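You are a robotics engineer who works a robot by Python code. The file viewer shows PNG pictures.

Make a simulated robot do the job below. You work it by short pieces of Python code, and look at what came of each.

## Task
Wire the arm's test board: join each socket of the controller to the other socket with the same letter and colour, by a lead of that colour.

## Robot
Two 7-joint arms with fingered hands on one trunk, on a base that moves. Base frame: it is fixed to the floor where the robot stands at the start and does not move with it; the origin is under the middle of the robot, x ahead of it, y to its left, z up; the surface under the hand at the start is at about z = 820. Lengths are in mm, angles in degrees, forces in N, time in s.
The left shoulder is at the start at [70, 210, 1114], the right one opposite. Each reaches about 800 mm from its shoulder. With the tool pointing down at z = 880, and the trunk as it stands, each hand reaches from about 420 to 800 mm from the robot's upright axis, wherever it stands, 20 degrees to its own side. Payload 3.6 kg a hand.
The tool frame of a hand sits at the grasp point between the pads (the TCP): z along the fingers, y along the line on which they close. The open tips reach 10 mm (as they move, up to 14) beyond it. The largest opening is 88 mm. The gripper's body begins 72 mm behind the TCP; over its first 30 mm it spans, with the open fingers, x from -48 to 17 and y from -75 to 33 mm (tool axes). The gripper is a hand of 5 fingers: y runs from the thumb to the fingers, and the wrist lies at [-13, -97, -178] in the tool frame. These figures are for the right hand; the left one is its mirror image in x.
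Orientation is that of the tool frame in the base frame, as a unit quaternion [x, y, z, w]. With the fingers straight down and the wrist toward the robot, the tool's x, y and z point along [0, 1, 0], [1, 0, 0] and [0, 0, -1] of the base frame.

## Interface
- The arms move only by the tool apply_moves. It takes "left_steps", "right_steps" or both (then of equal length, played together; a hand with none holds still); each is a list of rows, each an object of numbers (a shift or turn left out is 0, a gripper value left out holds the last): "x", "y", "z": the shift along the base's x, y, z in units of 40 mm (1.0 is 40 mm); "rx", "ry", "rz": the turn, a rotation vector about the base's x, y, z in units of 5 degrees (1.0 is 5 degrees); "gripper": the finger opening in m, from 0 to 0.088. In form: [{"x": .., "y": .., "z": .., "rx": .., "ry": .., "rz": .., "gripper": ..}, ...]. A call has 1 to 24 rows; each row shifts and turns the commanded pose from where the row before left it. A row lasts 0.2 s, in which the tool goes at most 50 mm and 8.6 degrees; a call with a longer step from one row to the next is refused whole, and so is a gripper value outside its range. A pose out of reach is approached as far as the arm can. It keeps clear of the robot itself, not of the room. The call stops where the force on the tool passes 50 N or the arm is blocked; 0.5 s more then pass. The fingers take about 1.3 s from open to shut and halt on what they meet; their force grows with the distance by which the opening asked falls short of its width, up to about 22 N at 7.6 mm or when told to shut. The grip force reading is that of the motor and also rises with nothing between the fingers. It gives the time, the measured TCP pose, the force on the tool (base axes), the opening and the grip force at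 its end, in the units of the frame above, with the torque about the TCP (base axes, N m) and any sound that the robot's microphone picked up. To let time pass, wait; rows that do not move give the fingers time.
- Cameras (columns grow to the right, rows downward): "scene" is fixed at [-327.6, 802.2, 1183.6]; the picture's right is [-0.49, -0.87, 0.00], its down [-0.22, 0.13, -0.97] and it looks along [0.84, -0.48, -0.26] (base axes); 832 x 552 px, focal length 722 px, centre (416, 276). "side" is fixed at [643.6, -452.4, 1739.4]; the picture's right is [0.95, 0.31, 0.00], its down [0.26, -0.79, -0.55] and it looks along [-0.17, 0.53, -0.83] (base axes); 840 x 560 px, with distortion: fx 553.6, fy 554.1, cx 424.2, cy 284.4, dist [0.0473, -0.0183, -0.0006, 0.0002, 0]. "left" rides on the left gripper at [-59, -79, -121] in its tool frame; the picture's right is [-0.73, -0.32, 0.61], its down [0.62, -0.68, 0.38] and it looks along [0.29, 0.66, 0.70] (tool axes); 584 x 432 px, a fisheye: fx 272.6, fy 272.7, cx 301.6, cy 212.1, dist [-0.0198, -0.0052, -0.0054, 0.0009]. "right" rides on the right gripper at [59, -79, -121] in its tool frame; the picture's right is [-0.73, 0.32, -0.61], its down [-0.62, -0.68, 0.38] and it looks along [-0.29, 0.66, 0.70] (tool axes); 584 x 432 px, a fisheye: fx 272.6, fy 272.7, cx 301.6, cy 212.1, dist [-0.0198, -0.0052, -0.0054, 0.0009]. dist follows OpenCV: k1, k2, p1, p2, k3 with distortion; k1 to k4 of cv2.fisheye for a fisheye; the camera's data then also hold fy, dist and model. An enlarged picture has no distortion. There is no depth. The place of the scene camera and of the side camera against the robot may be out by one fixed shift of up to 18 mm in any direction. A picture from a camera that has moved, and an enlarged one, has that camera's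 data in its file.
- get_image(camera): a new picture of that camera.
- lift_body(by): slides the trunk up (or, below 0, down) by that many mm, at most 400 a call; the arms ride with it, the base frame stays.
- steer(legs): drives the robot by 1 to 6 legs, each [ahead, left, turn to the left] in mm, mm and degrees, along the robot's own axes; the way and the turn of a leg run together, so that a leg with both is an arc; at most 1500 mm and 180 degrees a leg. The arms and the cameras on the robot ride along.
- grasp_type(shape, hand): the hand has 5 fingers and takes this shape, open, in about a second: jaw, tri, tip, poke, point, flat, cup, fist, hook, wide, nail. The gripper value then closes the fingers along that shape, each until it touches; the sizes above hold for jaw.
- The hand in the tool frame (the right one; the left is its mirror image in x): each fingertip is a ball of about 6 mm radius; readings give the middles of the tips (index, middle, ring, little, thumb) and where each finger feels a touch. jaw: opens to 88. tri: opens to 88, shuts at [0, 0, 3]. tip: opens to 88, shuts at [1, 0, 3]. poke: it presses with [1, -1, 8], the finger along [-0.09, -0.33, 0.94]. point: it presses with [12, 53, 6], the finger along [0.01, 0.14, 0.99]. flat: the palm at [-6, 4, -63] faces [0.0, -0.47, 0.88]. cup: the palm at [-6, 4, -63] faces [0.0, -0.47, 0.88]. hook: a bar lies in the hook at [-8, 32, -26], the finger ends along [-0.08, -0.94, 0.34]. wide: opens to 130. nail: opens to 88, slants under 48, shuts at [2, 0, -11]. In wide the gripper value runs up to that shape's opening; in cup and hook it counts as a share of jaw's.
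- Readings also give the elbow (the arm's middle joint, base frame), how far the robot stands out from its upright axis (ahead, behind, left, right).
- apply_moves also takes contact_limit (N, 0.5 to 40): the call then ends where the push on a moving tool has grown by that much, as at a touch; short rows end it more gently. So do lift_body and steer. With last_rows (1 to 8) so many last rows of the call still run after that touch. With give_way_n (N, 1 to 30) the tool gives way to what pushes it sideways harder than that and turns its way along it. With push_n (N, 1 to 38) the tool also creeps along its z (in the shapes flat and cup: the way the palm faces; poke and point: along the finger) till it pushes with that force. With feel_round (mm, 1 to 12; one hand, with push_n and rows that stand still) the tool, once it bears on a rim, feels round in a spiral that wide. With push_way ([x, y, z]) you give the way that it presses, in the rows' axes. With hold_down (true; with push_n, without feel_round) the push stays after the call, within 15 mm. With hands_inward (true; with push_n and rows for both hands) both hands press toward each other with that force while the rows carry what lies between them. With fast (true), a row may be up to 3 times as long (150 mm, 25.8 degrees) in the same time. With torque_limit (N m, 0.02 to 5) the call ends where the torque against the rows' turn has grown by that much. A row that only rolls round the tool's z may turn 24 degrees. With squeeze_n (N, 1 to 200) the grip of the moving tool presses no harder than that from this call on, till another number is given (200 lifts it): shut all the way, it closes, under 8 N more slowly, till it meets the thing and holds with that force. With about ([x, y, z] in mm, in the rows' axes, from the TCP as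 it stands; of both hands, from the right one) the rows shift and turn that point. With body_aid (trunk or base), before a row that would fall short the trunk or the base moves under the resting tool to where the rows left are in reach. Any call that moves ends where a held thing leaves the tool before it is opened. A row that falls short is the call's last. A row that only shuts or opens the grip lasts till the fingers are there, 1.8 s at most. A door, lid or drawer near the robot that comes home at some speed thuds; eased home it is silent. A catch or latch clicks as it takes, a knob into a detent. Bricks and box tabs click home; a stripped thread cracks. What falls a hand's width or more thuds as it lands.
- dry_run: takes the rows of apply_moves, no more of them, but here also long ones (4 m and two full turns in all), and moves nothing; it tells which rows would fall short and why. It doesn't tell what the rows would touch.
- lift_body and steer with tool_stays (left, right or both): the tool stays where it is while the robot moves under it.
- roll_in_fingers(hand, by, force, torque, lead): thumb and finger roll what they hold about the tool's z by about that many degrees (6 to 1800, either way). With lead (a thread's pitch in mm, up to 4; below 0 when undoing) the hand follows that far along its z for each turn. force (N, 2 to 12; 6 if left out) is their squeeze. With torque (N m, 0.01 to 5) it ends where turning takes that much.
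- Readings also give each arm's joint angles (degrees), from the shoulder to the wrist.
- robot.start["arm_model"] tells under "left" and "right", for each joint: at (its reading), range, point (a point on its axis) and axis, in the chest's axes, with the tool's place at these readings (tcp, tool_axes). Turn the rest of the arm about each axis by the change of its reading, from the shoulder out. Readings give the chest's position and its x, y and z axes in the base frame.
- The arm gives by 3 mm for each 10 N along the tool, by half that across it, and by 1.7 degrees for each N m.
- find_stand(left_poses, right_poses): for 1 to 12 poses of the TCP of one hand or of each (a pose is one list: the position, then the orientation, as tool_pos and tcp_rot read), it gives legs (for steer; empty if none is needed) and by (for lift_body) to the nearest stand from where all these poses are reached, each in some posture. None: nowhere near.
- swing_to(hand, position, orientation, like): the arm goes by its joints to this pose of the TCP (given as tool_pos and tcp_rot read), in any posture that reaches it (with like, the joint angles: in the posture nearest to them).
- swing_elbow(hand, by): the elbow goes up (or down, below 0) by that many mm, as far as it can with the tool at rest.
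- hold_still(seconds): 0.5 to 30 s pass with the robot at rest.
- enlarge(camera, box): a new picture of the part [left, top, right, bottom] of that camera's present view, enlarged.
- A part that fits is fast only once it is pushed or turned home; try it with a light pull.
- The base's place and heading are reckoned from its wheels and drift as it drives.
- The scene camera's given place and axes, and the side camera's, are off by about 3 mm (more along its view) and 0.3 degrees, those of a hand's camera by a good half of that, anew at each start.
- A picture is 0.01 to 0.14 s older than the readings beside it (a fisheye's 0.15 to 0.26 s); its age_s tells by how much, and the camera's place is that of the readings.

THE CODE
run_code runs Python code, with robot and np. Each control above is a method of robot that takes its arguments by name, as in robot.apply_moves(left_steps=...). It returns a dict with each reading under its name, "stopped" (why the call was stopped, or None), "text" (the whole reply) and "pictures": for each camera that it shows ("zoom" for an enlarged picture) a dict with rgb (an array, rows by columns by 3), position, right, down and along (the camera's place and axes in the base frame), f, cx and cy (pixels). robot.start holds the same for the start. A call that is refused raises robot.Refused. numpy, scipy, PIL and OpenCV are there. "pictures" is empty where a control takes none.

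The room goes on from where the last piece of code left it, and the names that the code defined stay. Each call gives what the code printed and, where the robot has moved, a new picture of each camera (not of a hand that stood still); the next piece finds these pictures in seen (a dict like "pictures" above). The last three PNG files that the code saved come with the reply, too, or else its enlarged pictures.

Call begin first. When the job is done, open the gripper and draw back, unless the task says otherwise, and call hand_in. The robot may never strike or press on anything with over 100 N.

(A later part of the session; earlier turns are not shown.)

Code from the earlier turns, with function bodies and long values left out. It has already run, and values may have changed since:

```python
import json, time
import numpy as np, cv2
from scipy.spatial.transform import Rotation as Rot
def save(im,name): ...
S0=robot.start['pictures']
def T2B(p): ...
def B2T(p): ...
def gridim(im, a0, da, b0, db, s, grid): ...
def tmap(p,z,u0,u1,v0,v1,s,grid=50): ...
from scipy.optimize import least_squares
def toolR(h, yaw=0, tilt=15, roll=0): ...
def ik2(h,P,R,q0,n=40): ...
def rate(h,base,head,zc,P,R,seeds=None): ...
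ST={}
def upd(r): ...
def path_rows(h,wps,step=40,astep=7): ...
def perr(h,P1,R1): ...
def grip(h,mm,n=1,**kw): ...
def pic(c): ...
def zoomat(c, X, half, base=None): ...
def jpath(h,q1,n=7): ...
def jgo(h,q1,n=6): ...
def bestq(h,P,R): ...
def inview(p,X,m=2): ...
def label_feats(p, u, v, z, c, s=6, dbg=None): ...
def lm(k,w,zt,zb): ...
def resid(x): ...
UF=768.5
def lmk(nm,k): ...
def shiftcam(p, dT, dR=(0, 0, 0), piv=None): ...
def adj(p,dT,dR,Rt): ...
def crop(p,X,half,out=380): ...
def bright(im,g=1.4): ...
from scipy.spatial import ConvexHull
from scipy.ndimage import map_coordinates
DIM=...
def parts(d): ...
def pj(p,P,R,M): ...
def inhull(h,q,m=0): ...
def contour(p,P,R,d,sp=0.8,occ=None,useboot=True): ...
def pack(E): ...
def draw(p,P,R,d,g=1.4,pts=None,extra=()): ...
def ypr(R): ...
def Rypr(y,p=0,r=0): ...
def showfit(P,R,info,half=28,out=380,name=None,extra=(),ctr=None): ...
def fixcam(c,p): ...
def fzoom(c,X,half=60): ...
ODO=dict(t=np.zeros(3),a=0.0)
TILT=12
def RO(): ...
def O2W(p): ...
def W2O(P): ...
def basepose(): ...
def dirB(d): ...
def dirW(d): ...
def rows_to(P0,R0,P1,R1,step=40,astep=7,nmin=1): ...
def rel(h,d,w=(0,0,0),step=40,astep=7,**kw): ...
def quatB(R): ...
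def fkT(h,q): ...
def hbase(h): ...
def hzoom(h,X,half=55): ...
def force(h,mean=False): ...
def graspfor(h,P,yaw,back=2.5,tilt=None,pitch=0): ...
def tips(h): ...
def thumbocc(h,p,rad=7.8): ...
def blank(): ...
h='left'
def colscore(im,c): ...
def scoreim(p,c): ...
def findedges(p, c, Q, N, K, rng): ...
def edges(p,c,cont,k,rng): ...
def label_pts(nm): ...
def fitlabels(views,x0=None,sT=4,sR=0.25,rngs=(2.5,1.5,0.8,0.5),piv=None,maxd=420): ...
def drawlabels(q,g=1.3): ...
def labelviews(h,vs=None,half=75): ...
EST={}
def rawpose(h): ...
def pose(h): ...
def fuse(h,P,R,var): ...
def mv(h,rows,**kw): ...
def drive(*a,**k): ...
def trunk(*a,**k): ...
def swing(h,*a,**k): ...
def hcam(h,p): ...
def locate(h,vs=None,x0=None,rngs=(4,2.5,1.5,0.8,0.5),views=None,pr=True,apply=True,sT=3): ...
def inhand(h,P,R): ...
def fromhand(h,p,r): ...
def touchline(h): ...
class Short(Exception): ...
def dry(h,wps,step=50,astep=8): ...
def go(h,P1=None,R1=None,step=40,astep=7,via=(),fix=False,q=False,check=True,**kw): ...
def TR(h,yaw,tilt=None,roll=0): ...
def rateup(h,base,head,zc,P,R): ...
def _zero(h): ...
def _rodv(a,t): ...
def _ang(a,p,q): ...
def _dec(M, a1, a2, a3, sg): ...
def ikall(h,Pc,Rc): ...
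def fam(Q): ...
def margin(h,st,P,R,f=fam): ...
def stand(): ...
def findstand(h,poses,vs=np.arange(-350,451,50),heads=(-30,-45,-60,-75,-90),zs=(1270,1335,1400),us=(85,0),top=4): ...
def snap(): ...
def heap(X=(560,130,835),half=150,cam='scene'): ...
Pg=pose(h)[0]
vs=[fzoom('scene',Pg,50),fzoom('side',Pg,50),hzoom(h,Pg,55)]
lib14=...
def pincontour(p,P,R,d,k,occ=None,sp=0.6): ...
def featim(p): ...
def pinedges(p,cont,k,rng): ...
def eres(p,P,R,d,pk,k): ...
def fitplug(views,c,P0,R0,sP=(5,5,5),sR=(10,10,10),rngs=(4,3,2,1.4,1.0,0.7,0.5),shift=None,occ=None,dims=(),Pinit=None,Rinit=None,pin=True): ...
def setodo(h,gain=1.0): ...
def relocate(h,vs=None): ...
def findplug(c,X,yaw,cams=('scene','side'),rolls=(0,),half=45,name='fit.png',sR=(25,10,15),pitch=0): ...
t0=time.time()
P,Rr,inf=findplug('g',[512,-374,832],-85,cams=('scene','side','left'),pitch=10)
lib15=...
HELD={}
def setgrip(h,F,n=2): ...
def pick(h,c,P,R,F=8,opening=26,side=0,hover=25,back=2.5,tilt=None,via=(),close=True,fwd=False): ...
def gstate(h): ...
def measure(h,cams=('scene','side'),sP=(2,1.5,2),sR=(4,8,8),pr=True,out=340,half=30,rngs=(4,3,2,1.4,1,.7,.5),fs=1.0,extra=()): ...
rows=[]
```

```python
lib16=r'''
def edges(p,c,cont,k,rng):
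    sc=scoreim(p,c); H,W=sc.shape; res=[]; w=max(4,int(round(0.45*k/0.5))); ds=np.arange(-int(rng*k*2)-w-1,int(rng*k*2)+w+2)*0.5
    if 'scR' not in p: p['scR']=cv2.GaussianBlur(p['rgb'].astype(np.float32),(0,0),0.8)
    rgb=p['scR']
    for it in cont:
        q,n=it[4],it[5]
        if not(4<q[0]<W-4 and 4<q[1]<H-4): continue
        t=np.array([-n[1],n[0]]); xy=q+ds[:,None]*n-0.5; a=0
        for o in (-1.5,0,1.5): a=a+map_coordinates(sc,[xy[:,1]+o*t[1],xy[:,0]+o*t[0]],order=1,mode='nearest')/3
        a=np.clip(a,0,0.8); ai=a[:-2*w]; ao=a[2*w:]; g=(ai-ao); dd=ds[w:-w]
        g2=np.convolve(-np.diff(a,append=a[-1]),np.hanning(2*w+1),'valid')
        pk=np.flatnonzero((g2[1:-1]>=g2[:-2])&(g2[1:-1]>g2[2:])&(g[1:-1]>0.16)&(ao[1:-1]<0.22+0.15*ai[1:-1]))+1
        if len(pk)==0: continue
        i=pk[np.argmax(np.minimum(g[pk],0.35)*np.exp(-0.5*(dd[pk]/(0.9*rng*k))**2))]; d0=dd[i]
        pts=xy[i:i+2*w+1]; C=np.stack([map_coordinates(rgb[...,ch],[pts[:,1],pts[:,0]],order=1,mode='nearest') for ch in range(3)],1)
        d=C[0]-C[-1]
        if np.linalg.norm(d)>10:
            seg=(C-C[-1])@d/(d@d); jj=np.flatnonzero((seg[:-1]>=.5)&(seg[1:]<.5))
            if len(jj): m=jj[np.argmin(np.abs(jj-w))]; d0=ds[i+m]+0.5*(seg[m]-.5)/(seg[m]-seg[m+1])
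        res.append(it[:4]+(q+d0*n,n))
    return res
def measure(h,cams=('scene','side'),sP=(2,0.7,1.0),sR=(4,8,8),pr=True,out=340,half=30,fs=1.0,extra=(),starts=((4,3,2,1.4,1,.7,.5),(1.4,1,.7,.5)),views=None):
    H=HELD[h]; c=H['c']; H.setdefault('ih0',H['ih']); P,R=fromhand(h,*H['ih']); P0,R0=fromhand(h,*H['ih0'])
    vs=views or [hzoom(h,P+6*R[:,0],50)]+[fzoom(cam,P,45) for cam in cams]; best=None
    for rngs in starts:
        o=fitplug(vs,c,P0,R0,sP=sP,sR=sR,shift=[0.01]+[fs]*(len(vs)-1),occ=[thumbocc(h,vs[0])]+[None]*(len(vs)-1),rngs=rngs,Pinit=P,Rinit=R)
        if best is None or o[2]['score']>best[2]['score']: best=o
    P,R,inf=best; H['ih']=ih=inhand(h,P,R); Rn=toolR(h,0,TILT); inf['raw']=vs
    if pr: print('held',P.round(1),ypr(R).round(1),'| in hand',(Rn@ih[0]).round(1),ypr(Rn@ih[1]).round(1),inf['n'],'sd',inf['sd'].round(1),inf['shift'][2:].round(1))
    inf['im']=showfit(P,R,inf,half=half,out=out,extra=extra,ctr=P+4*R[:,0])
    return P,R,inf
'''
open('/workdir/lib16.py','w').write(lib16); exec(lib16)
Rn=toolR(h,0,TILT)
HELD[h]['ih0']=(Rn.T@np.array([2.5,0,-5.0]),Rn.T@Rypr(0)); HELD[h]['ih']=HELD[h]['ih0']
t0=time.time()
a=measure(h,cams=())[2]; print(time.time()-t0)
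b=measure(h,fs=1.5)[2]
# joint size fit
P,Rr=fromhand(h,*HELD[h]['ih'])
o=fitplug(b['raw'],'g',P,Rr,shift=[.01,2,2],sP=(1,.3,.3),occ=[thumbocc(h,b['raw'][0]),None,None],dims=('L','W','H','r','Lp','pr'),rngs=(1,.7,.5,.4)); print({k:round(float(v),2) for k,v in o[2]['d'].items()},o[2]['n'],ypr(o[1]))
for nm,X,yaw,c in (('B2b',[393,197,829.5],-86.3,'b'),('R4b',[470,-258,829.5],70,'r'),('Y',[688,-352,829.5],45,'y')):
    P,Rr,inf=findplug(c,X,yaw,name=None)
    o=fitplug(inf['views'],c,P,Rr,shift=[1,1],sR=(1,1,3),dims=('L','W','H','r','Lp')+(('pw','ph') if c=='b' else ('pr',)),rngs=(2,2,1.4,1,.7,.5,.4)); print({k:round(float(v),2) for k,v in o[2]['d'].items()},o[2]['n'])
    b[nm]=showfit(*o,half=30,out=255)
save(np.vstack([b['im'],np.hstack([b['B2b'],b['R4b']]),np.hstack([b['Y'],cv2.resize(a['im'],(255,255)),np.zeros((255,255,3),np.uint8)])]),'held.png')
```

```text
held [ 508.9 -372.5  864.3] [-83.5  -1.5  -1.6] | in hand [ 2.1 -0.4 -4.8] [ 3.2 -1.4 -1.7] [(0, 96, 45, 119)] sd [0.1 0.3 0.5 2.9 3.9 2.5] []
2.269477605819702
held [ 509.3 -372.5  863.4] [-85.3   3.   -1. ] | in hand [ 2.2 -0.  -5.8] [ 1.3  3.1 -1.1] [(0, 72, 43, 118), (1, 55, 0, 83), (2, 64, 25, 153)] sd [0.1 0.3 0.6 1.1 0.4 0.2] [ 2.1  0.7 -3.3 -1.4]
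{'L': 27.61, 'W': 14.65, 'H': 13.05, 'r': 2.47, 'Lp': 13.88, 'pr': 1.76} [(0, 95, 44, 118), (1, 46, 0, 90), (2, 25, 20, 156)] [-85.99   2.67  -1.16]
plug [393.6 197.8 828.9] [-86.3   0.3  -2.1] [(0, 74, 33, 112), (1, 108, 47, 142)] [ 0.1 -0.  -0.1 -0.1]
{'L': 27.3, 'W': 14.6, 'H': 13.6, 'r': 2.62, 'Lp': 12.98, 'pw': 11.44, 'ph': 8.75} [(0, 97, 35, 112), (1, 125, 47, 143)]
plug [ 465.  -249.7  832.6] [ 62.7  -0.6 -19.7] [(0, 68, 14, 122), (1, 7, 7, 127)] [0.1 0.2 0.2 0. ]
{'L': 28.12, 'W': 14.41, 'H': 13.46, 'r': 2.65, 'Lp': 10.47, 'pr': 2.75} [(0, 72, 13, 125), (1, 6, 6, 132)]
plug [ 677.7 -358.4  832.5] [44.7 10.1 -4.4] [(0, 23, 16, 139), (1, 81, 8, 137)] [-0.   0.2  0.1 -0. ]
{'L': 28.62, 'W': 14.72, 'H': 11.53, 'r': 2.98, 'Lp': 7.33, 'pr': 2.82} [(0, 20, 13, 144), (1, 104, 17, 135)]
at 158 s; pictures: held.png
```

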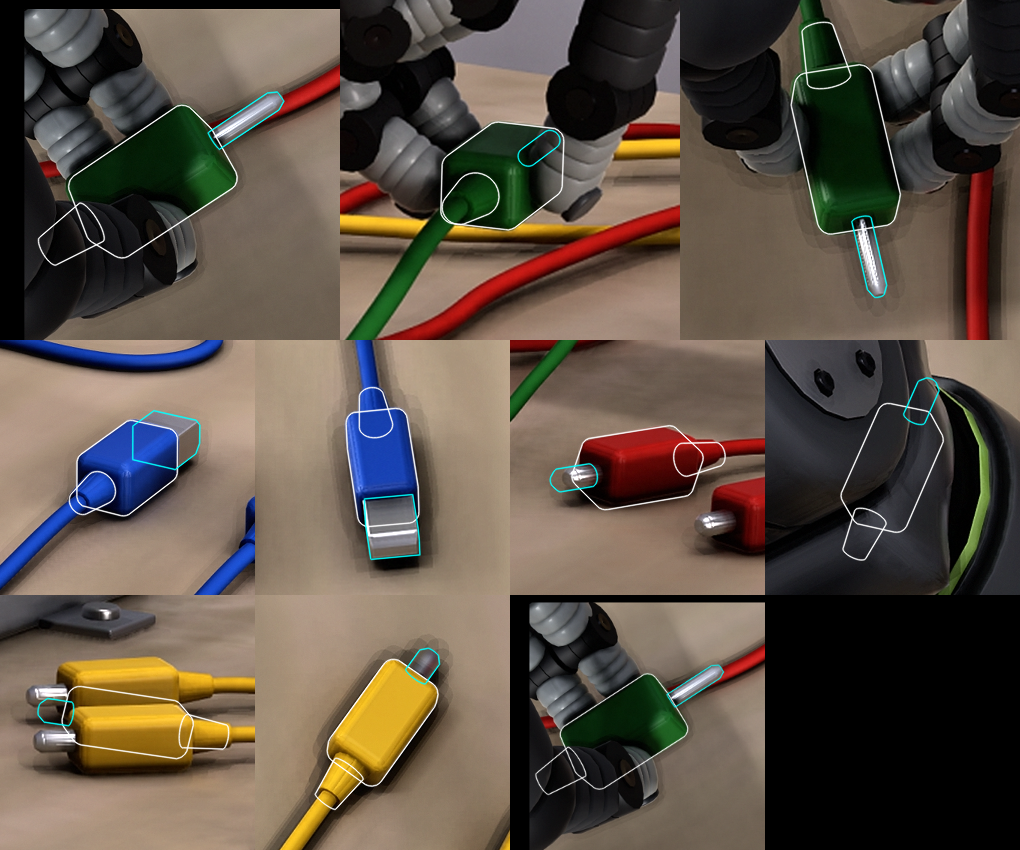

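```python
for c in DIM: DIM[c].update(L=27.4,W=14.6,H=13.2,r=2.5)
DIM['b'].update(Lp=13,pw=11.5,ph=8.7); DIM['g'].update(Lp=13.9); DIM['r'].update(Lp=9.5); DIM['y'].update(Lp=9.5)
lib17=r'''
def putdown(h,opening=24,up=40):
    z=pose(h)[0][2]
    if z>846: rel(h,[0,0,845-z],step=10,contact_limit=3)
    r=rel(h,[0,0,-16],step=1.2,contact_limit=2)
    print('down at',pose(h)[0].round(1)); grip(h,opening,n=2); HELD.pop(h,None)
    rel(h,[0,0,up],step=8)
def survey(u0=300,u1=800,v0=-300,v1=420,s=2.0,name='map.png',cam='side',z=829):
    # mosaic of enlarged pictures laid on the table plane
    out=None; us=np.arange(u0+125,u1+124,250); vs=np.arange(v0+125,v1+124,250); best=None
    U,Vv=np.meshgrid(u1-(np.arange(int((u1-u0)*s))+.5)/s,v1-(np.arange(int((v1-v0)*s))+.5)/s,indexing='ij')
    for u in us:
        for v in vs:
            X=np.array([u,v,z]); b=fixcam(cam,S0[cam]); d=np.linalg.norm(T2B(X)-b['position'])
            p=fzoom(cam,X,215*b['f']/d); im=tmap(p,z,u0,u1,v0,v1,s,0); ok=inview(p,np.dstack([U,Vv,U*0+z]),2); w=np.where(ok,np.hypot(U-u,Vv-v),1e9)
            if out is None: out=im; best=w
            else: m=w<best; out[m]=im[m]; best=np.minimum(best,w)
    out=gridim(bright(out,1.15),v1,-1,u1,-1,s,50); save(out,name); return out
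'''
open('/workdir/lib17.py','w').write(lib17); exec(lib17)
putdown(h,up=60)
survey(v0=-200,v1=500,s=2.2);
z=fzoom('scene',[690,160,830],50); save(bright(z['rgb']),'z1.png')
```

```text
STOPPED: stopped in row 13 (left hand): the force on the tool changed by as much as was asked; the commanded pose now lies on the row's line, as far along as t
down at [ 509.9 -371.   834.4]
at 167 s; pictures: scene, left, side, map.png, z1.png
```

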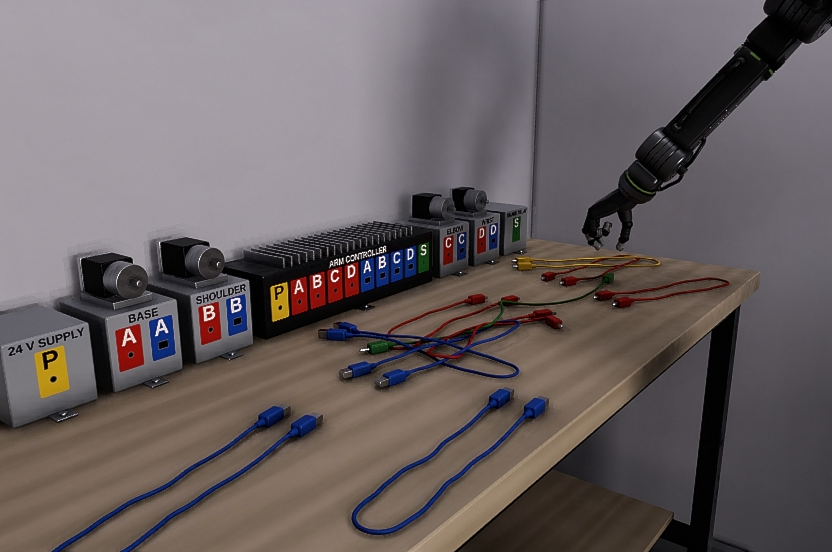

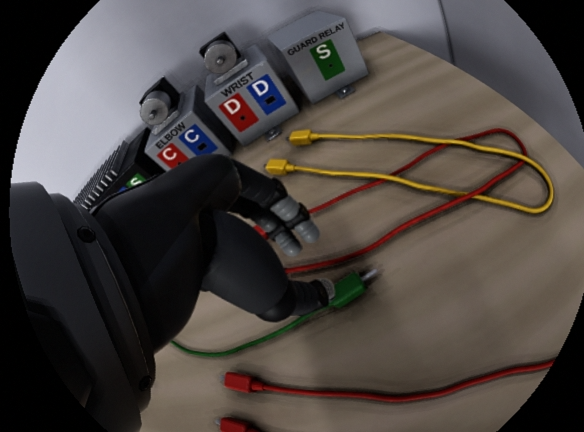

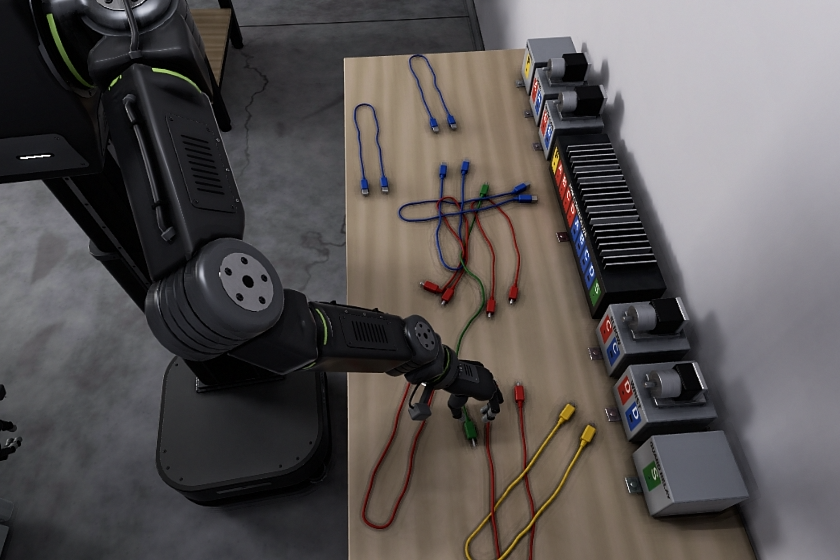

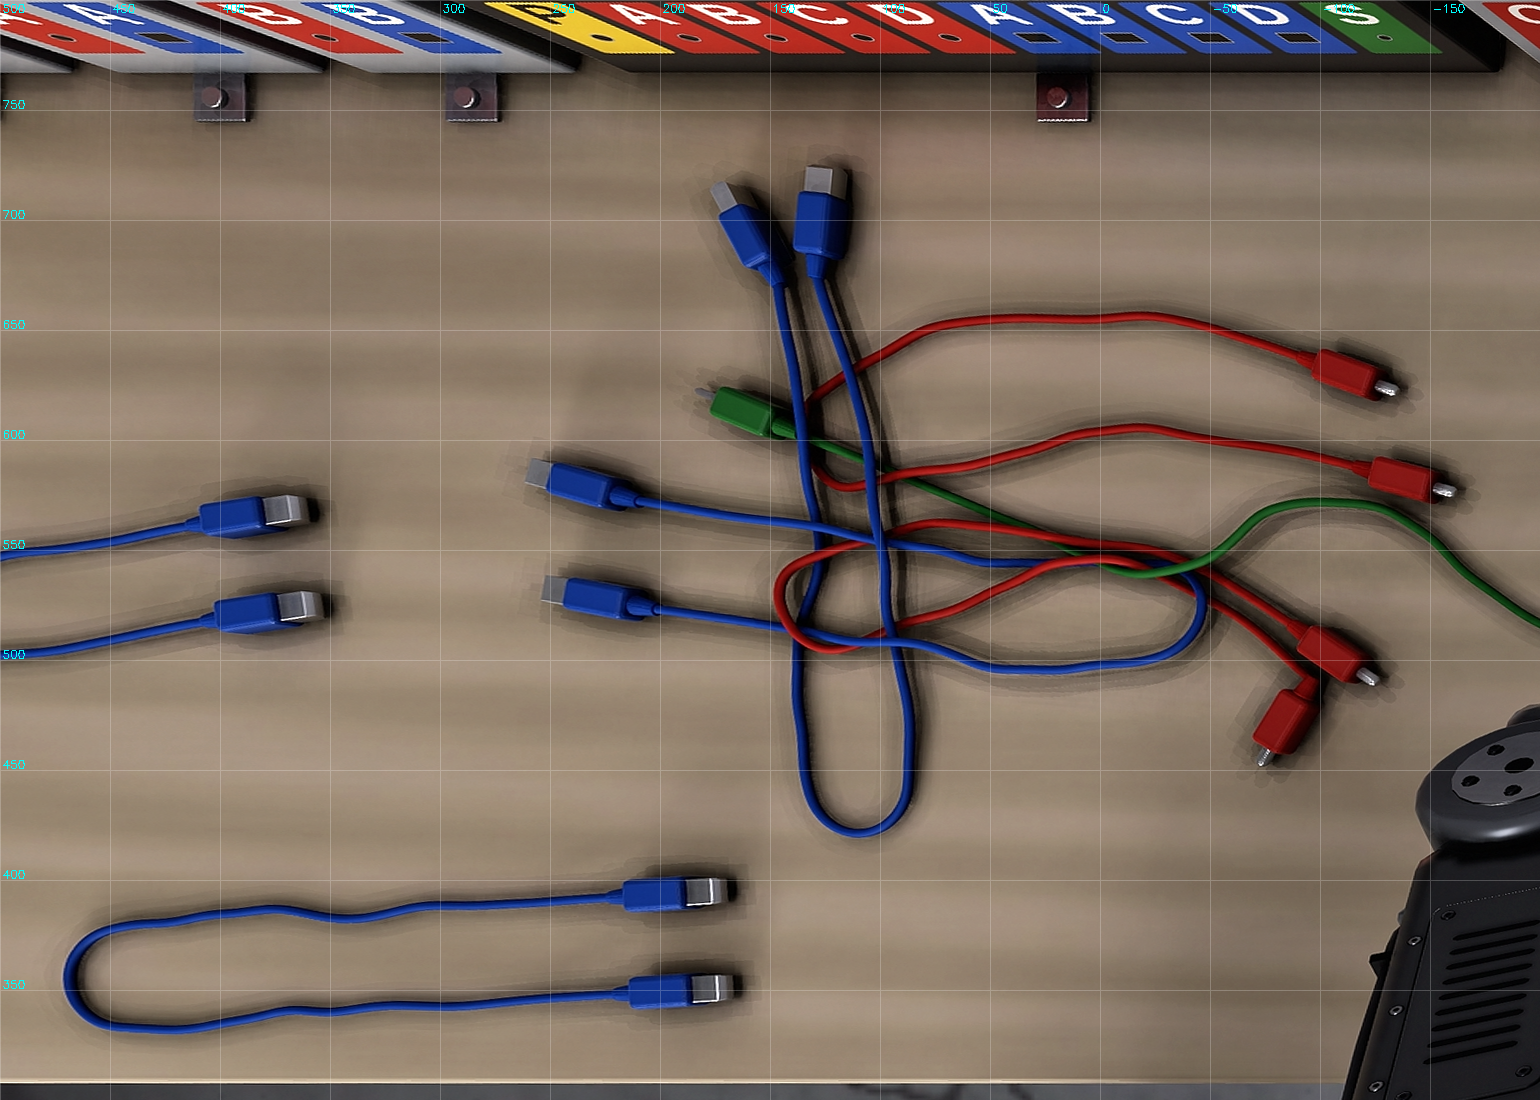

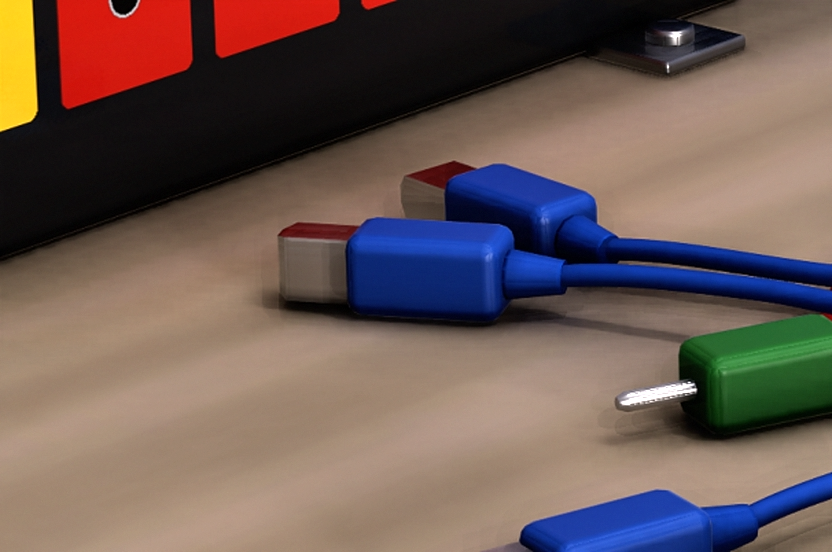

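```python
go(h,[520,-150,960],TR(h,-60))
go(h,[560,-30,960],TR(h,-20))
print(findstand(h,[([697,126,833],TR(h,-3)),([755,-37,868],TR(h,0)),([755,268,868],TR(h,0)),([680,100,940],TR(h,0)),([692,160,833],TR(h,25))],us=(85,40),heads=(-50,-60,-70,-80),zs=(1270,1300,1335),vs=np.arange(-100,200,25)))
```

```text
go left [ 519.2 -150.4  957.5] err [0.8 0.4 2.5] [ 0.1 -0.1 -0. ] q [ 78  19 142 116  -4 -41 -67] F [-0.1 -0.3 -0.6]
go left [561.4 -30.  961.2] err [-1.4 -0.  -1.2] [-0.1 -0.2 -0.1] q [ 85  44 143 105 -10 -14 -54] F [ 0.   0.  -0.5]
[(29.6, 40, -25, -60, 1270), (29.5, 40, -50, -60, 1270), (29.1, 40, -75, -60, 1270), (28.4, 40, 0, -60, 1270)]
at 170 s; pictures: scene, left, side
```

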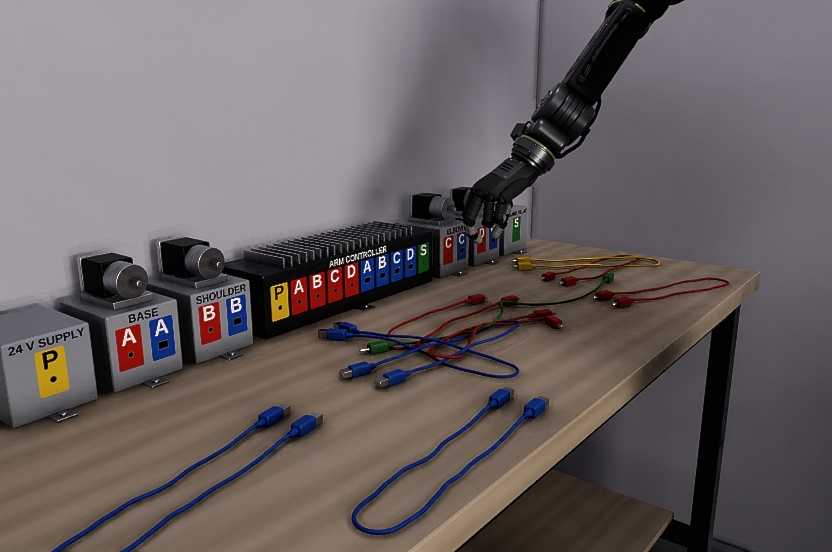

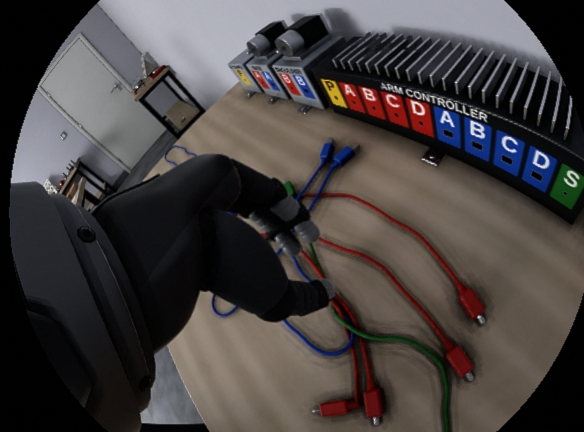

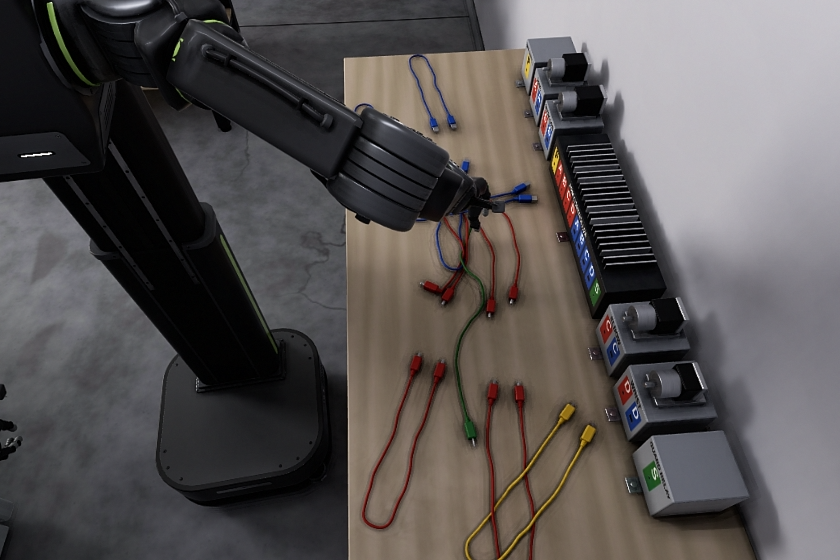

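```python
drive(50,-25,-65); trunk(1290,tool_stays='left')
go(h,[670,130,900],TR(h,0))
relocate(h); print(ODO)
P,Rr,inf=findplug('b',[697,126],-3,cams=('scene','left'),rolls=(0,90))
```

```text
drive None [ 46.9 -22.6 -64.8]
trunk None 1292.8
go left [669.8 129.8 900.6] err [ 0.2  0.2 -0.6] [ 0.1 -0.  -0. ] q [ 97  36 137 104 -13  -1 -51] F [-0.1 -0.5 -0.5]
locate [ 3.25 -1.98  2.4  -0.17  0.05  0.05] {'n': 194, 'tot': 328, 'med': 0.093, 'labs': ['cAb', 'cAr', 'cBb', 'cBr', 'cCr', 'cDr', 'cP', 'dBb'], 'sd': array([0.07, 0.11, 0.17, 0.08, 0.08, 0.03])}
{'t': array([-0.98,  3.83,  3.84]), 'a': np.float64(0.04719613611423016)}
plug [696.8 126.4 828.8] [-6.1 -0.6 71.5] [(0, 38, 5, 124), (1, 117, 45, 155)] [-1.1 -0.3 -0.2  0.6]
at 176 s; pictures: scene, right, left, side, fit.png
```

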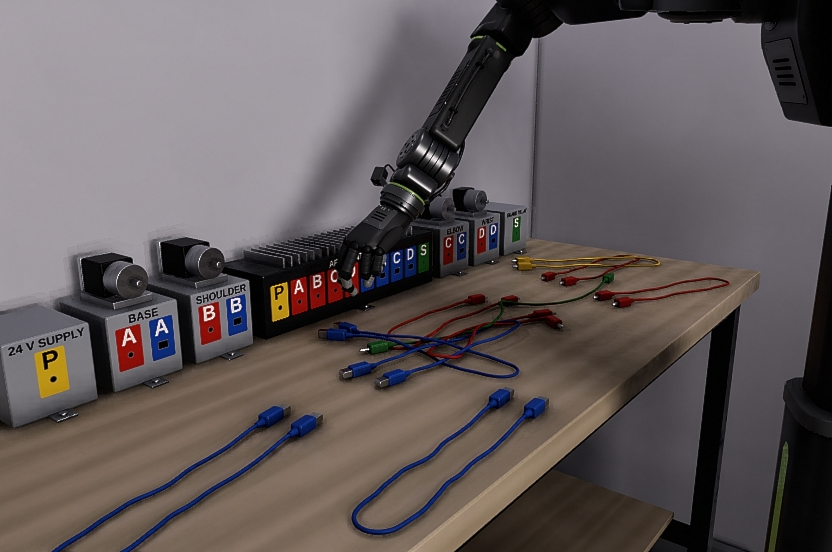

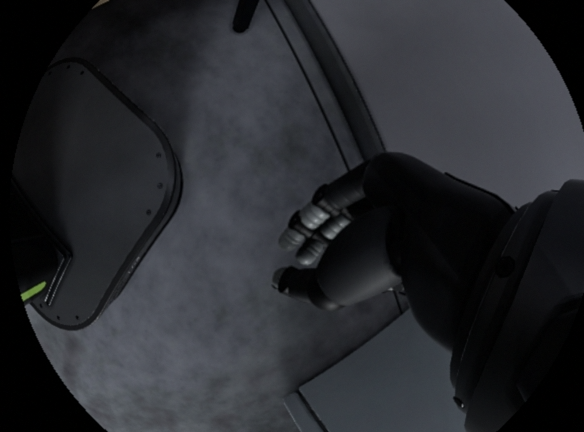

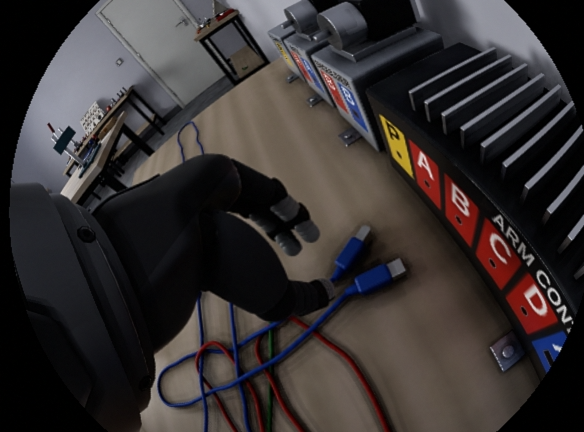

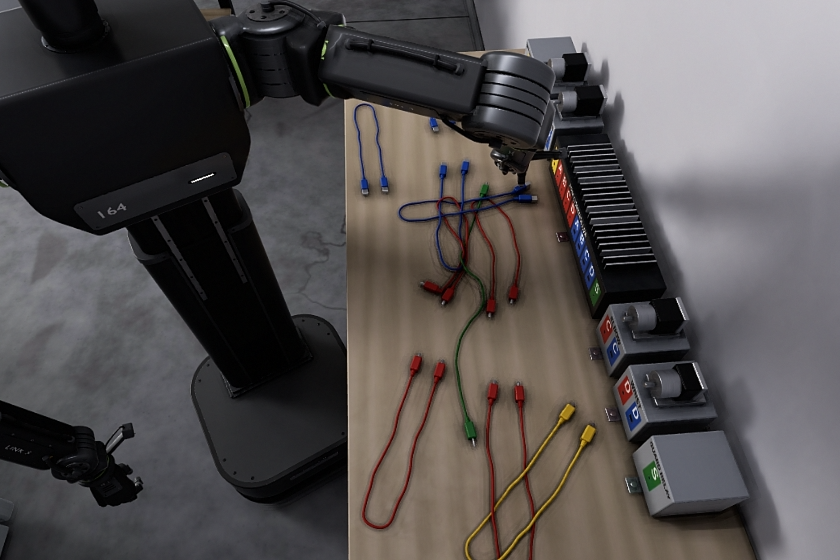

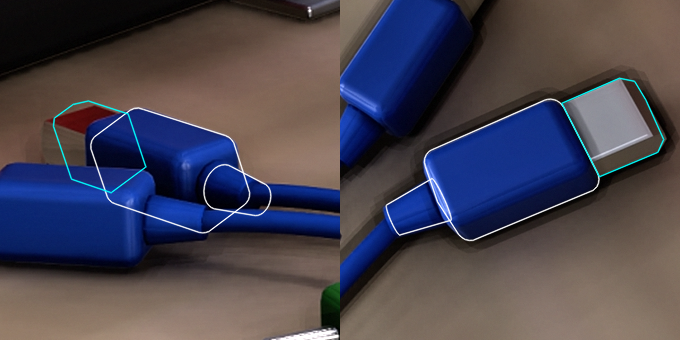

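```python
P,Rr,inf=findplug('b',[697,126],-4,cams=('left',),sR=(2,2,10),name='f0.png')
P[2]=829.5
pick(h,'b',P,Rr,F=10,opening=24,side=-2)
rel(h,[0,0,12],step=4)
rel(h,[-5,-25,25],step=8); gstate(h)
P,Rr,inf=measure(h,cams=('scene',)); save(inf['im'],'held.png')
```

```text
plug [697.2 125.3 832.4] [-5.9 -0.6 -0.9] [(0, 144, 57, 156)] [0. 0.]
hover fit [-0.2  2.3  1. ] [-6.8 -0.3 -2.4] [(0, 93, 54, 125)]
STOPPED: stopped in row 2 (left hand): the force on the tool changed by as much as was asked; the commanded pose now lies on the row's line, as far along as th
go left [695.8 127.7 845.4] err [-1.5 -1.8 -7.1] [-0.5 -0.1  0.1] q [ 83  36 145  92 -13  -3 -50] F [-0.3 -0.1  0.4]
Traceback (most recent call last):
  File "code47", line 4, in <module>
    pick(h,'b',P,Rr,F=10,opening=24,side=-2)
    ~~~~^^^^^^^^^^^^^^^^^^^^^^^^^^^^^^^^^^^^
Short: touched early
at 178 s; pictures: scene, left, side, f0.png, fit.png
```

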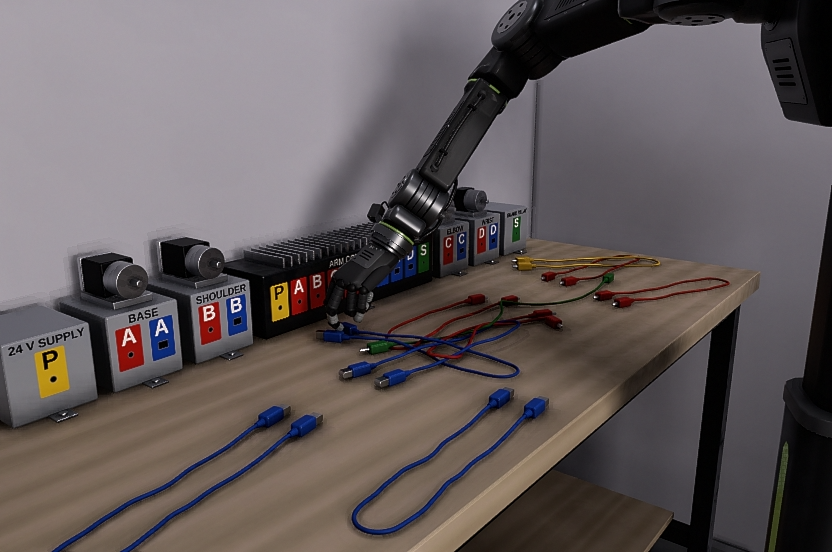

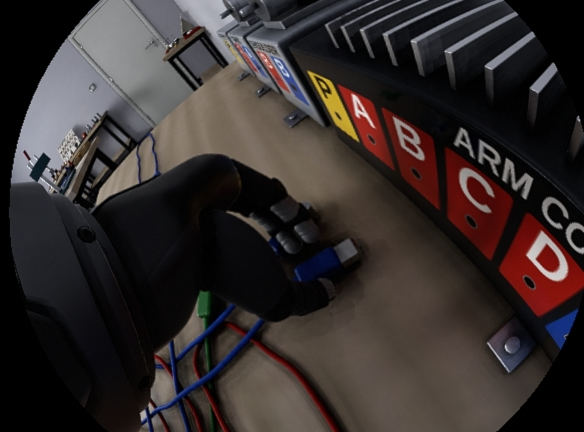

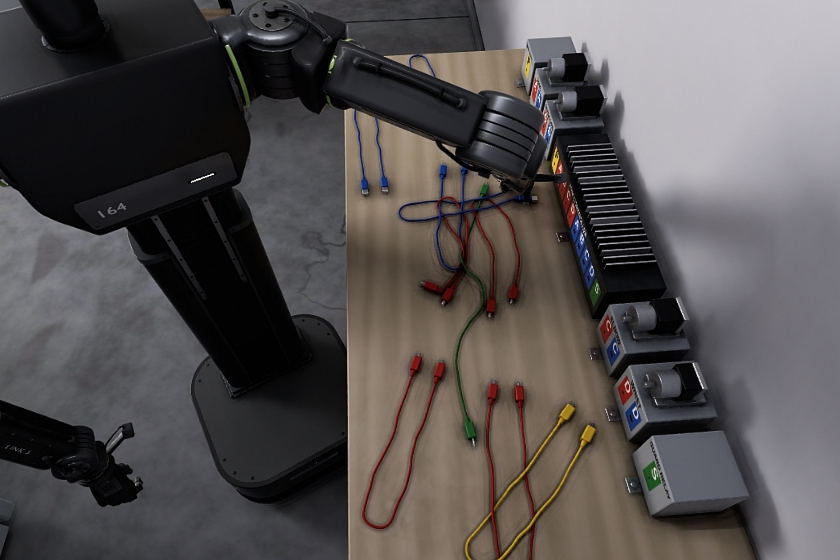

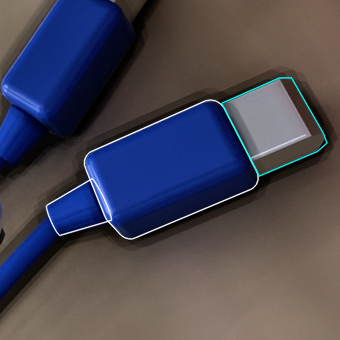

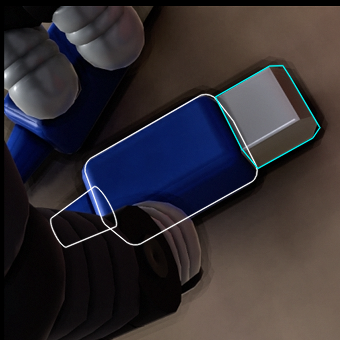

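```python
rel(h,[0,0,3])
locate(h)
print(pose(h)[0],tips(h)[[0,1,4]])
Pa,Ra,ia=findplug('b',[692,160,830],22,cams=('scene','left'),rolls=(90,),sR=(8,5,10),name='f0.png')
Pb,Rb_,ib=findplug('b',[697,127,829.5],-6,cams=('left',),sR=(2,2,10),name='f1.png')
```

```text
locate [ 0.6  -2.21 -1.99 -0.1   0.04  0.24] {'n': 188, 'tot': 267, 'med': 0.06, 'labs': ['cAb', 'cAr', 'cBr', 'cCr', 'cDr', 'cP', 'dBb'], 'sd': array([0.06, 0.05, 0.13, 0.09, 0.08, 0.04])}
[695.79 125.66 846.8 ] [[706.33 142.15 845.49]
 [692.05 144.84 841.54]
 [694.02 106.24 844.37]]
plug [691.9 158.3 828.8] [21.5 -5.8 88.2] [(0, 109, 46, 145), (1, 7, 0, 152)] [ 1.1  0.4  0.1 -0.6]
plug [697.5 125.5 831.1] [-5.9 -0.6  0.3] [(0, 103, 53, 122)] [0. 0.]
at 179 s; pictures: scene, left, side, f0.png, f1.png
```

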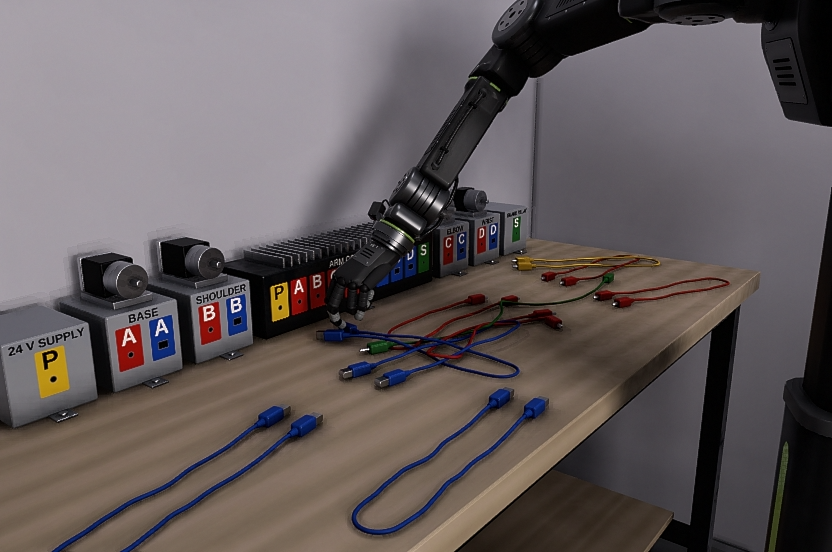

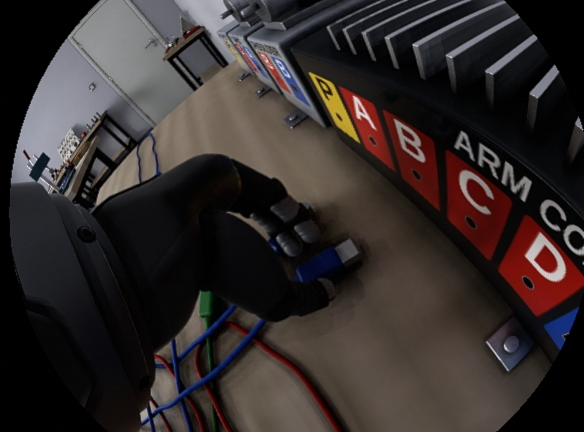

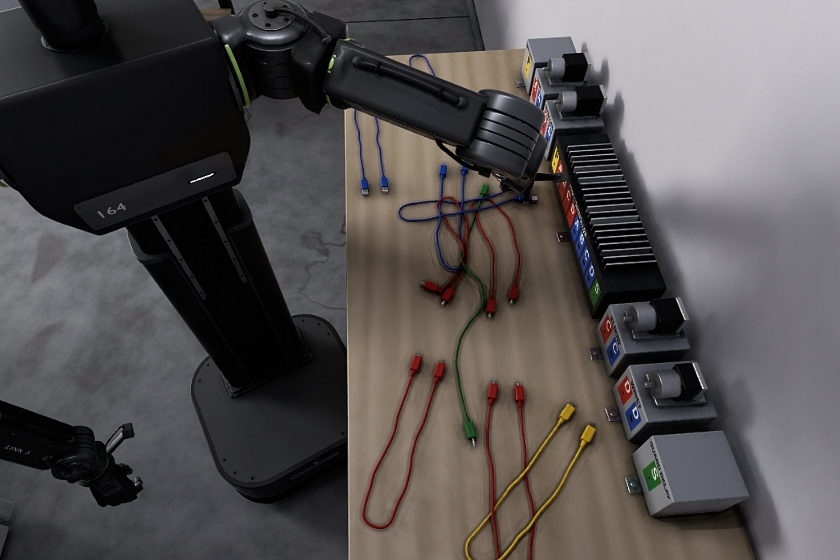

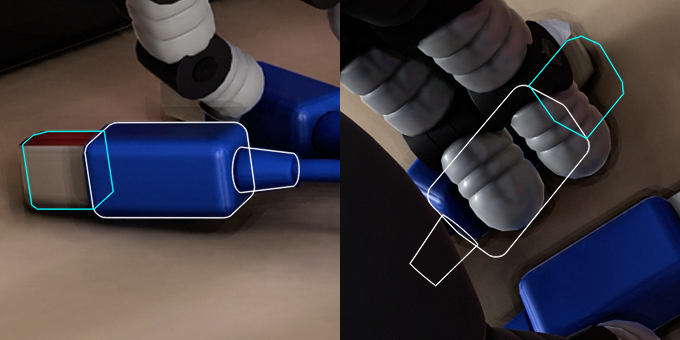

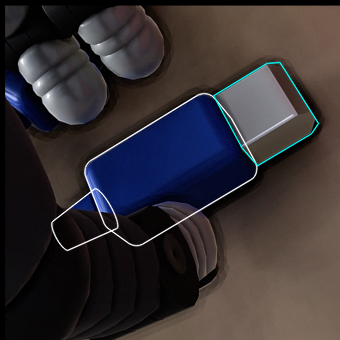

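```python
Pb[2]=829.5; Pb[1]=126.3
G,RG=graspfor(h,Pb,-6); 
go(h,[G[0],121.7,844],RG,check=False)
r=rel(h,[0,0,-13],step=1,contact_limit=2.5)
print(pose(h)[0],touchline(h))
locate(h)
p=hzoom(h,Pb,50)
P3,R3,inf=fitplug([p],'b',Pb,Rb_,sP=(4,4,0.3),sR=(2,2,3),shift=[0.01],occ=[thumbocc(h,p)]); print(P3,ypr(R3),pose(h)[0])
save(np.hstack([showfit(P3,R3,inf,half=35),bright(crop(fzoom('scene',Pb,45),Pb,35)['rgb'])]),'fit.png')
```

```text
go left [695.  121.7 844.2] err [ 0.   0.  -0.2] [0.  0.  0.1] q [ 84  36 145  93 -12  -3 -50] F [-1.2  0.7 -1. ]
STOPPED: stopped in row 9 (left hand): the force on the tool changed by as much as was asked; the commanded pose now lies on the row's line, as far along as th
[695.23 124.06 840.04] []
locate [-0.41 -2.7  -0.06 -0.01 -0.01  0.16] {'n': 174, 'tot': 261, 'med': 0.06, 'labs': ['cAb', 'cAr', 'cBr', 'cCr', 'cDr', 'cP', 'dBb'], 'sd': array([0.06, 0.05, 0.14, 0.09, 0.08, 0.04])}
[697.39 124.81 829.62] [-4.01 -0.92 -0.86] [694.82 121.36 839.97]
at 182 s; pictures: scene, left, side, fit.png
```

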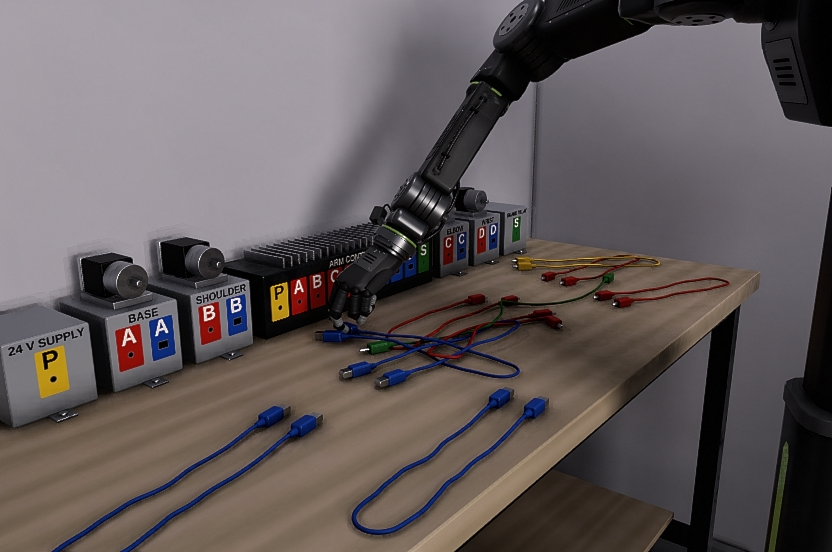

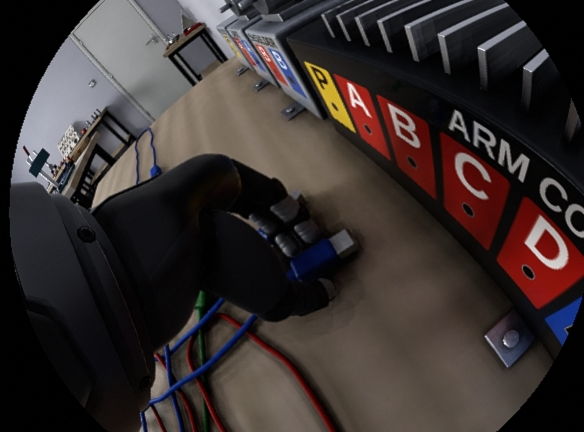

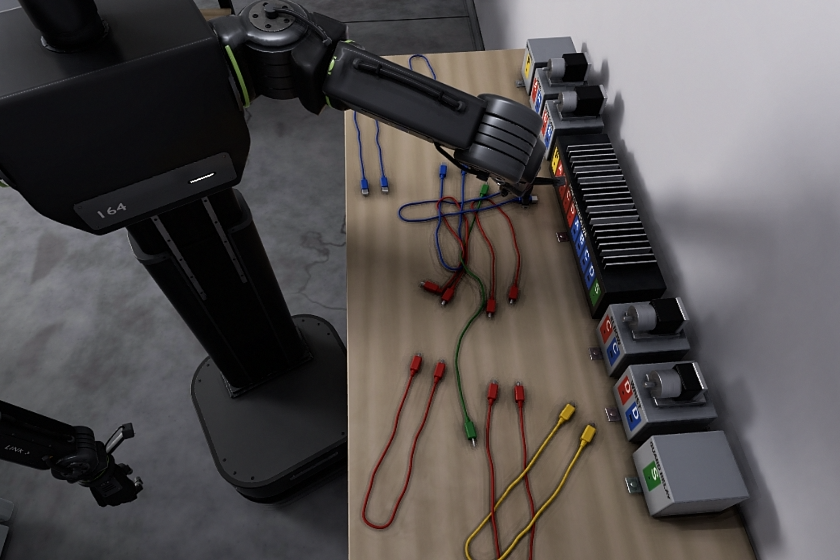

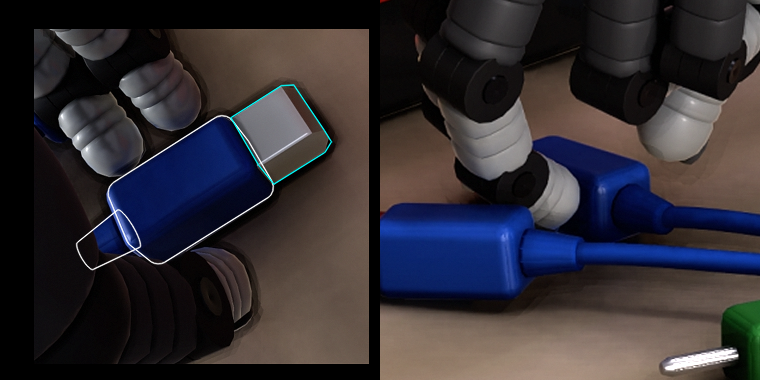

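```python
rel(h,[0,0,0.5])
mv(h,[{'gripper':g/1000} for g in (28,32,36,40,44,48,50)]+[{}])
gstate(h)
grip(h,26,n=2)
p=hzoom(h,Pb,60)
save(np.hstack([bright(crop(p,Pb+[0,10,0],45)['rgb']),bright(crop(fzoom('scene',Pb+[0,20,0],45),Pb+[0,20,0],40)['rgb'])]),'fit.png')
```

```text
t 185.1 w 48.2 F 0.0 [[-8.7, 31.8, 2.9], [7.7, 30.2, 2.6], [1.4, -31.2, 2.0]] []
at 187 s; pictures: scene, side, fit.png
```

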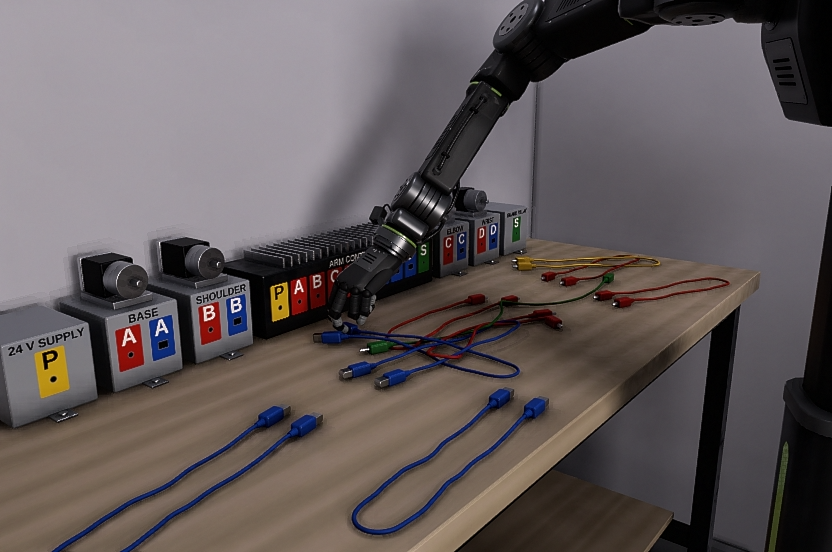

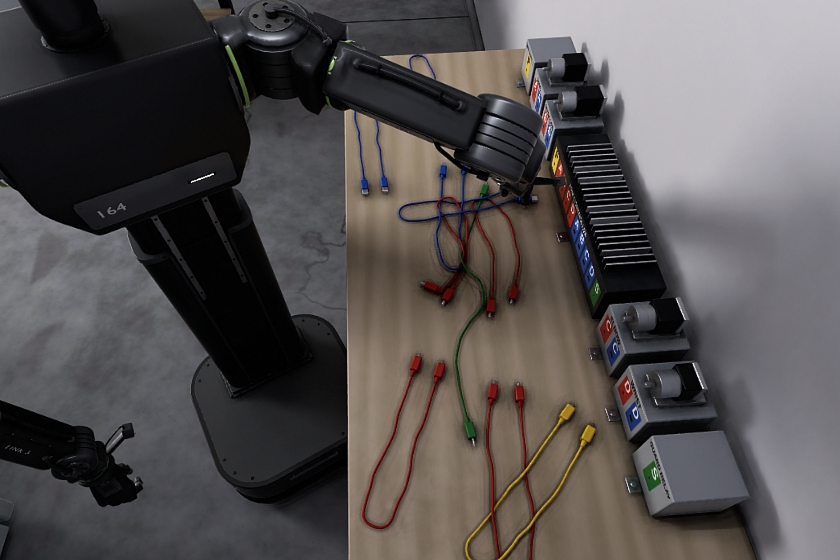

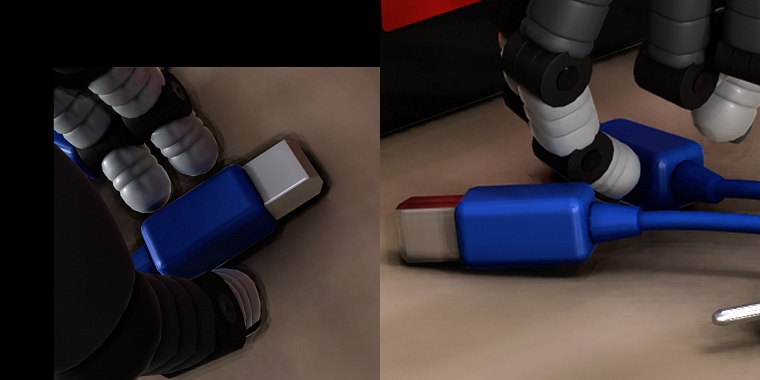

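```python
for i in range(3):
    r=rel(h,[0,0,-8],step=1,contact_limit=2.5)
    locate(h); z=pose(h)[0][2]; print(pose(h)[0],touchline(h))
    if z<835.3: break
    rel(h,[0,0,0.5]); mv(h,[{'gripper':g/1000} for g in (30,34,38,42,46,50,52)]+[{}]); grip(h,26,n=2)
p=hzoom(h,Pb,50)
P3,R3,inf=fitplug([p],'b',Pb,Rb_,sP=(4,4,0.3),sR=(2,2,3),shift=[0.01],occ=[thumbocc(h,p)]); print(P3,ypr(R3),pose(h)[0])
save(np.hstack([showfit(P3,R3,inf,half=35),bright(crop(fzoom('scene',Pb+[0,20,0],45),Pb+[0,20,0],40)['rgb'])]),'fit.png')
```

```text
STOPPED: stopped in row 7 (left hand): the force on the tool changed by as much as was asked; the commanded pose now lies on the row's line, as far along as th
locate [ 0.22 -1.66  0.6  -0.04  0.08  0.14] {'n': 181, 'tot': 264, 'med': 0.049, 'labs': ['cAb', 'cAr', 'cBr', 'cCr', 'cDr', 'cP', 'dBb'], 'sd': array([0.07, 0.06, 0.13, 0.09, 0.09, 0.04])}
[694.92 120.88 835.13] ['left_touch: [-, [10.8, 17.2, 10.3], -, -, -]']
[697.34 124.96 829.66] [-3.03 -0.9  -0.82] [694.92 120.88 835.13]
at 189 s; pictures: scene, left, side, fit.png
```

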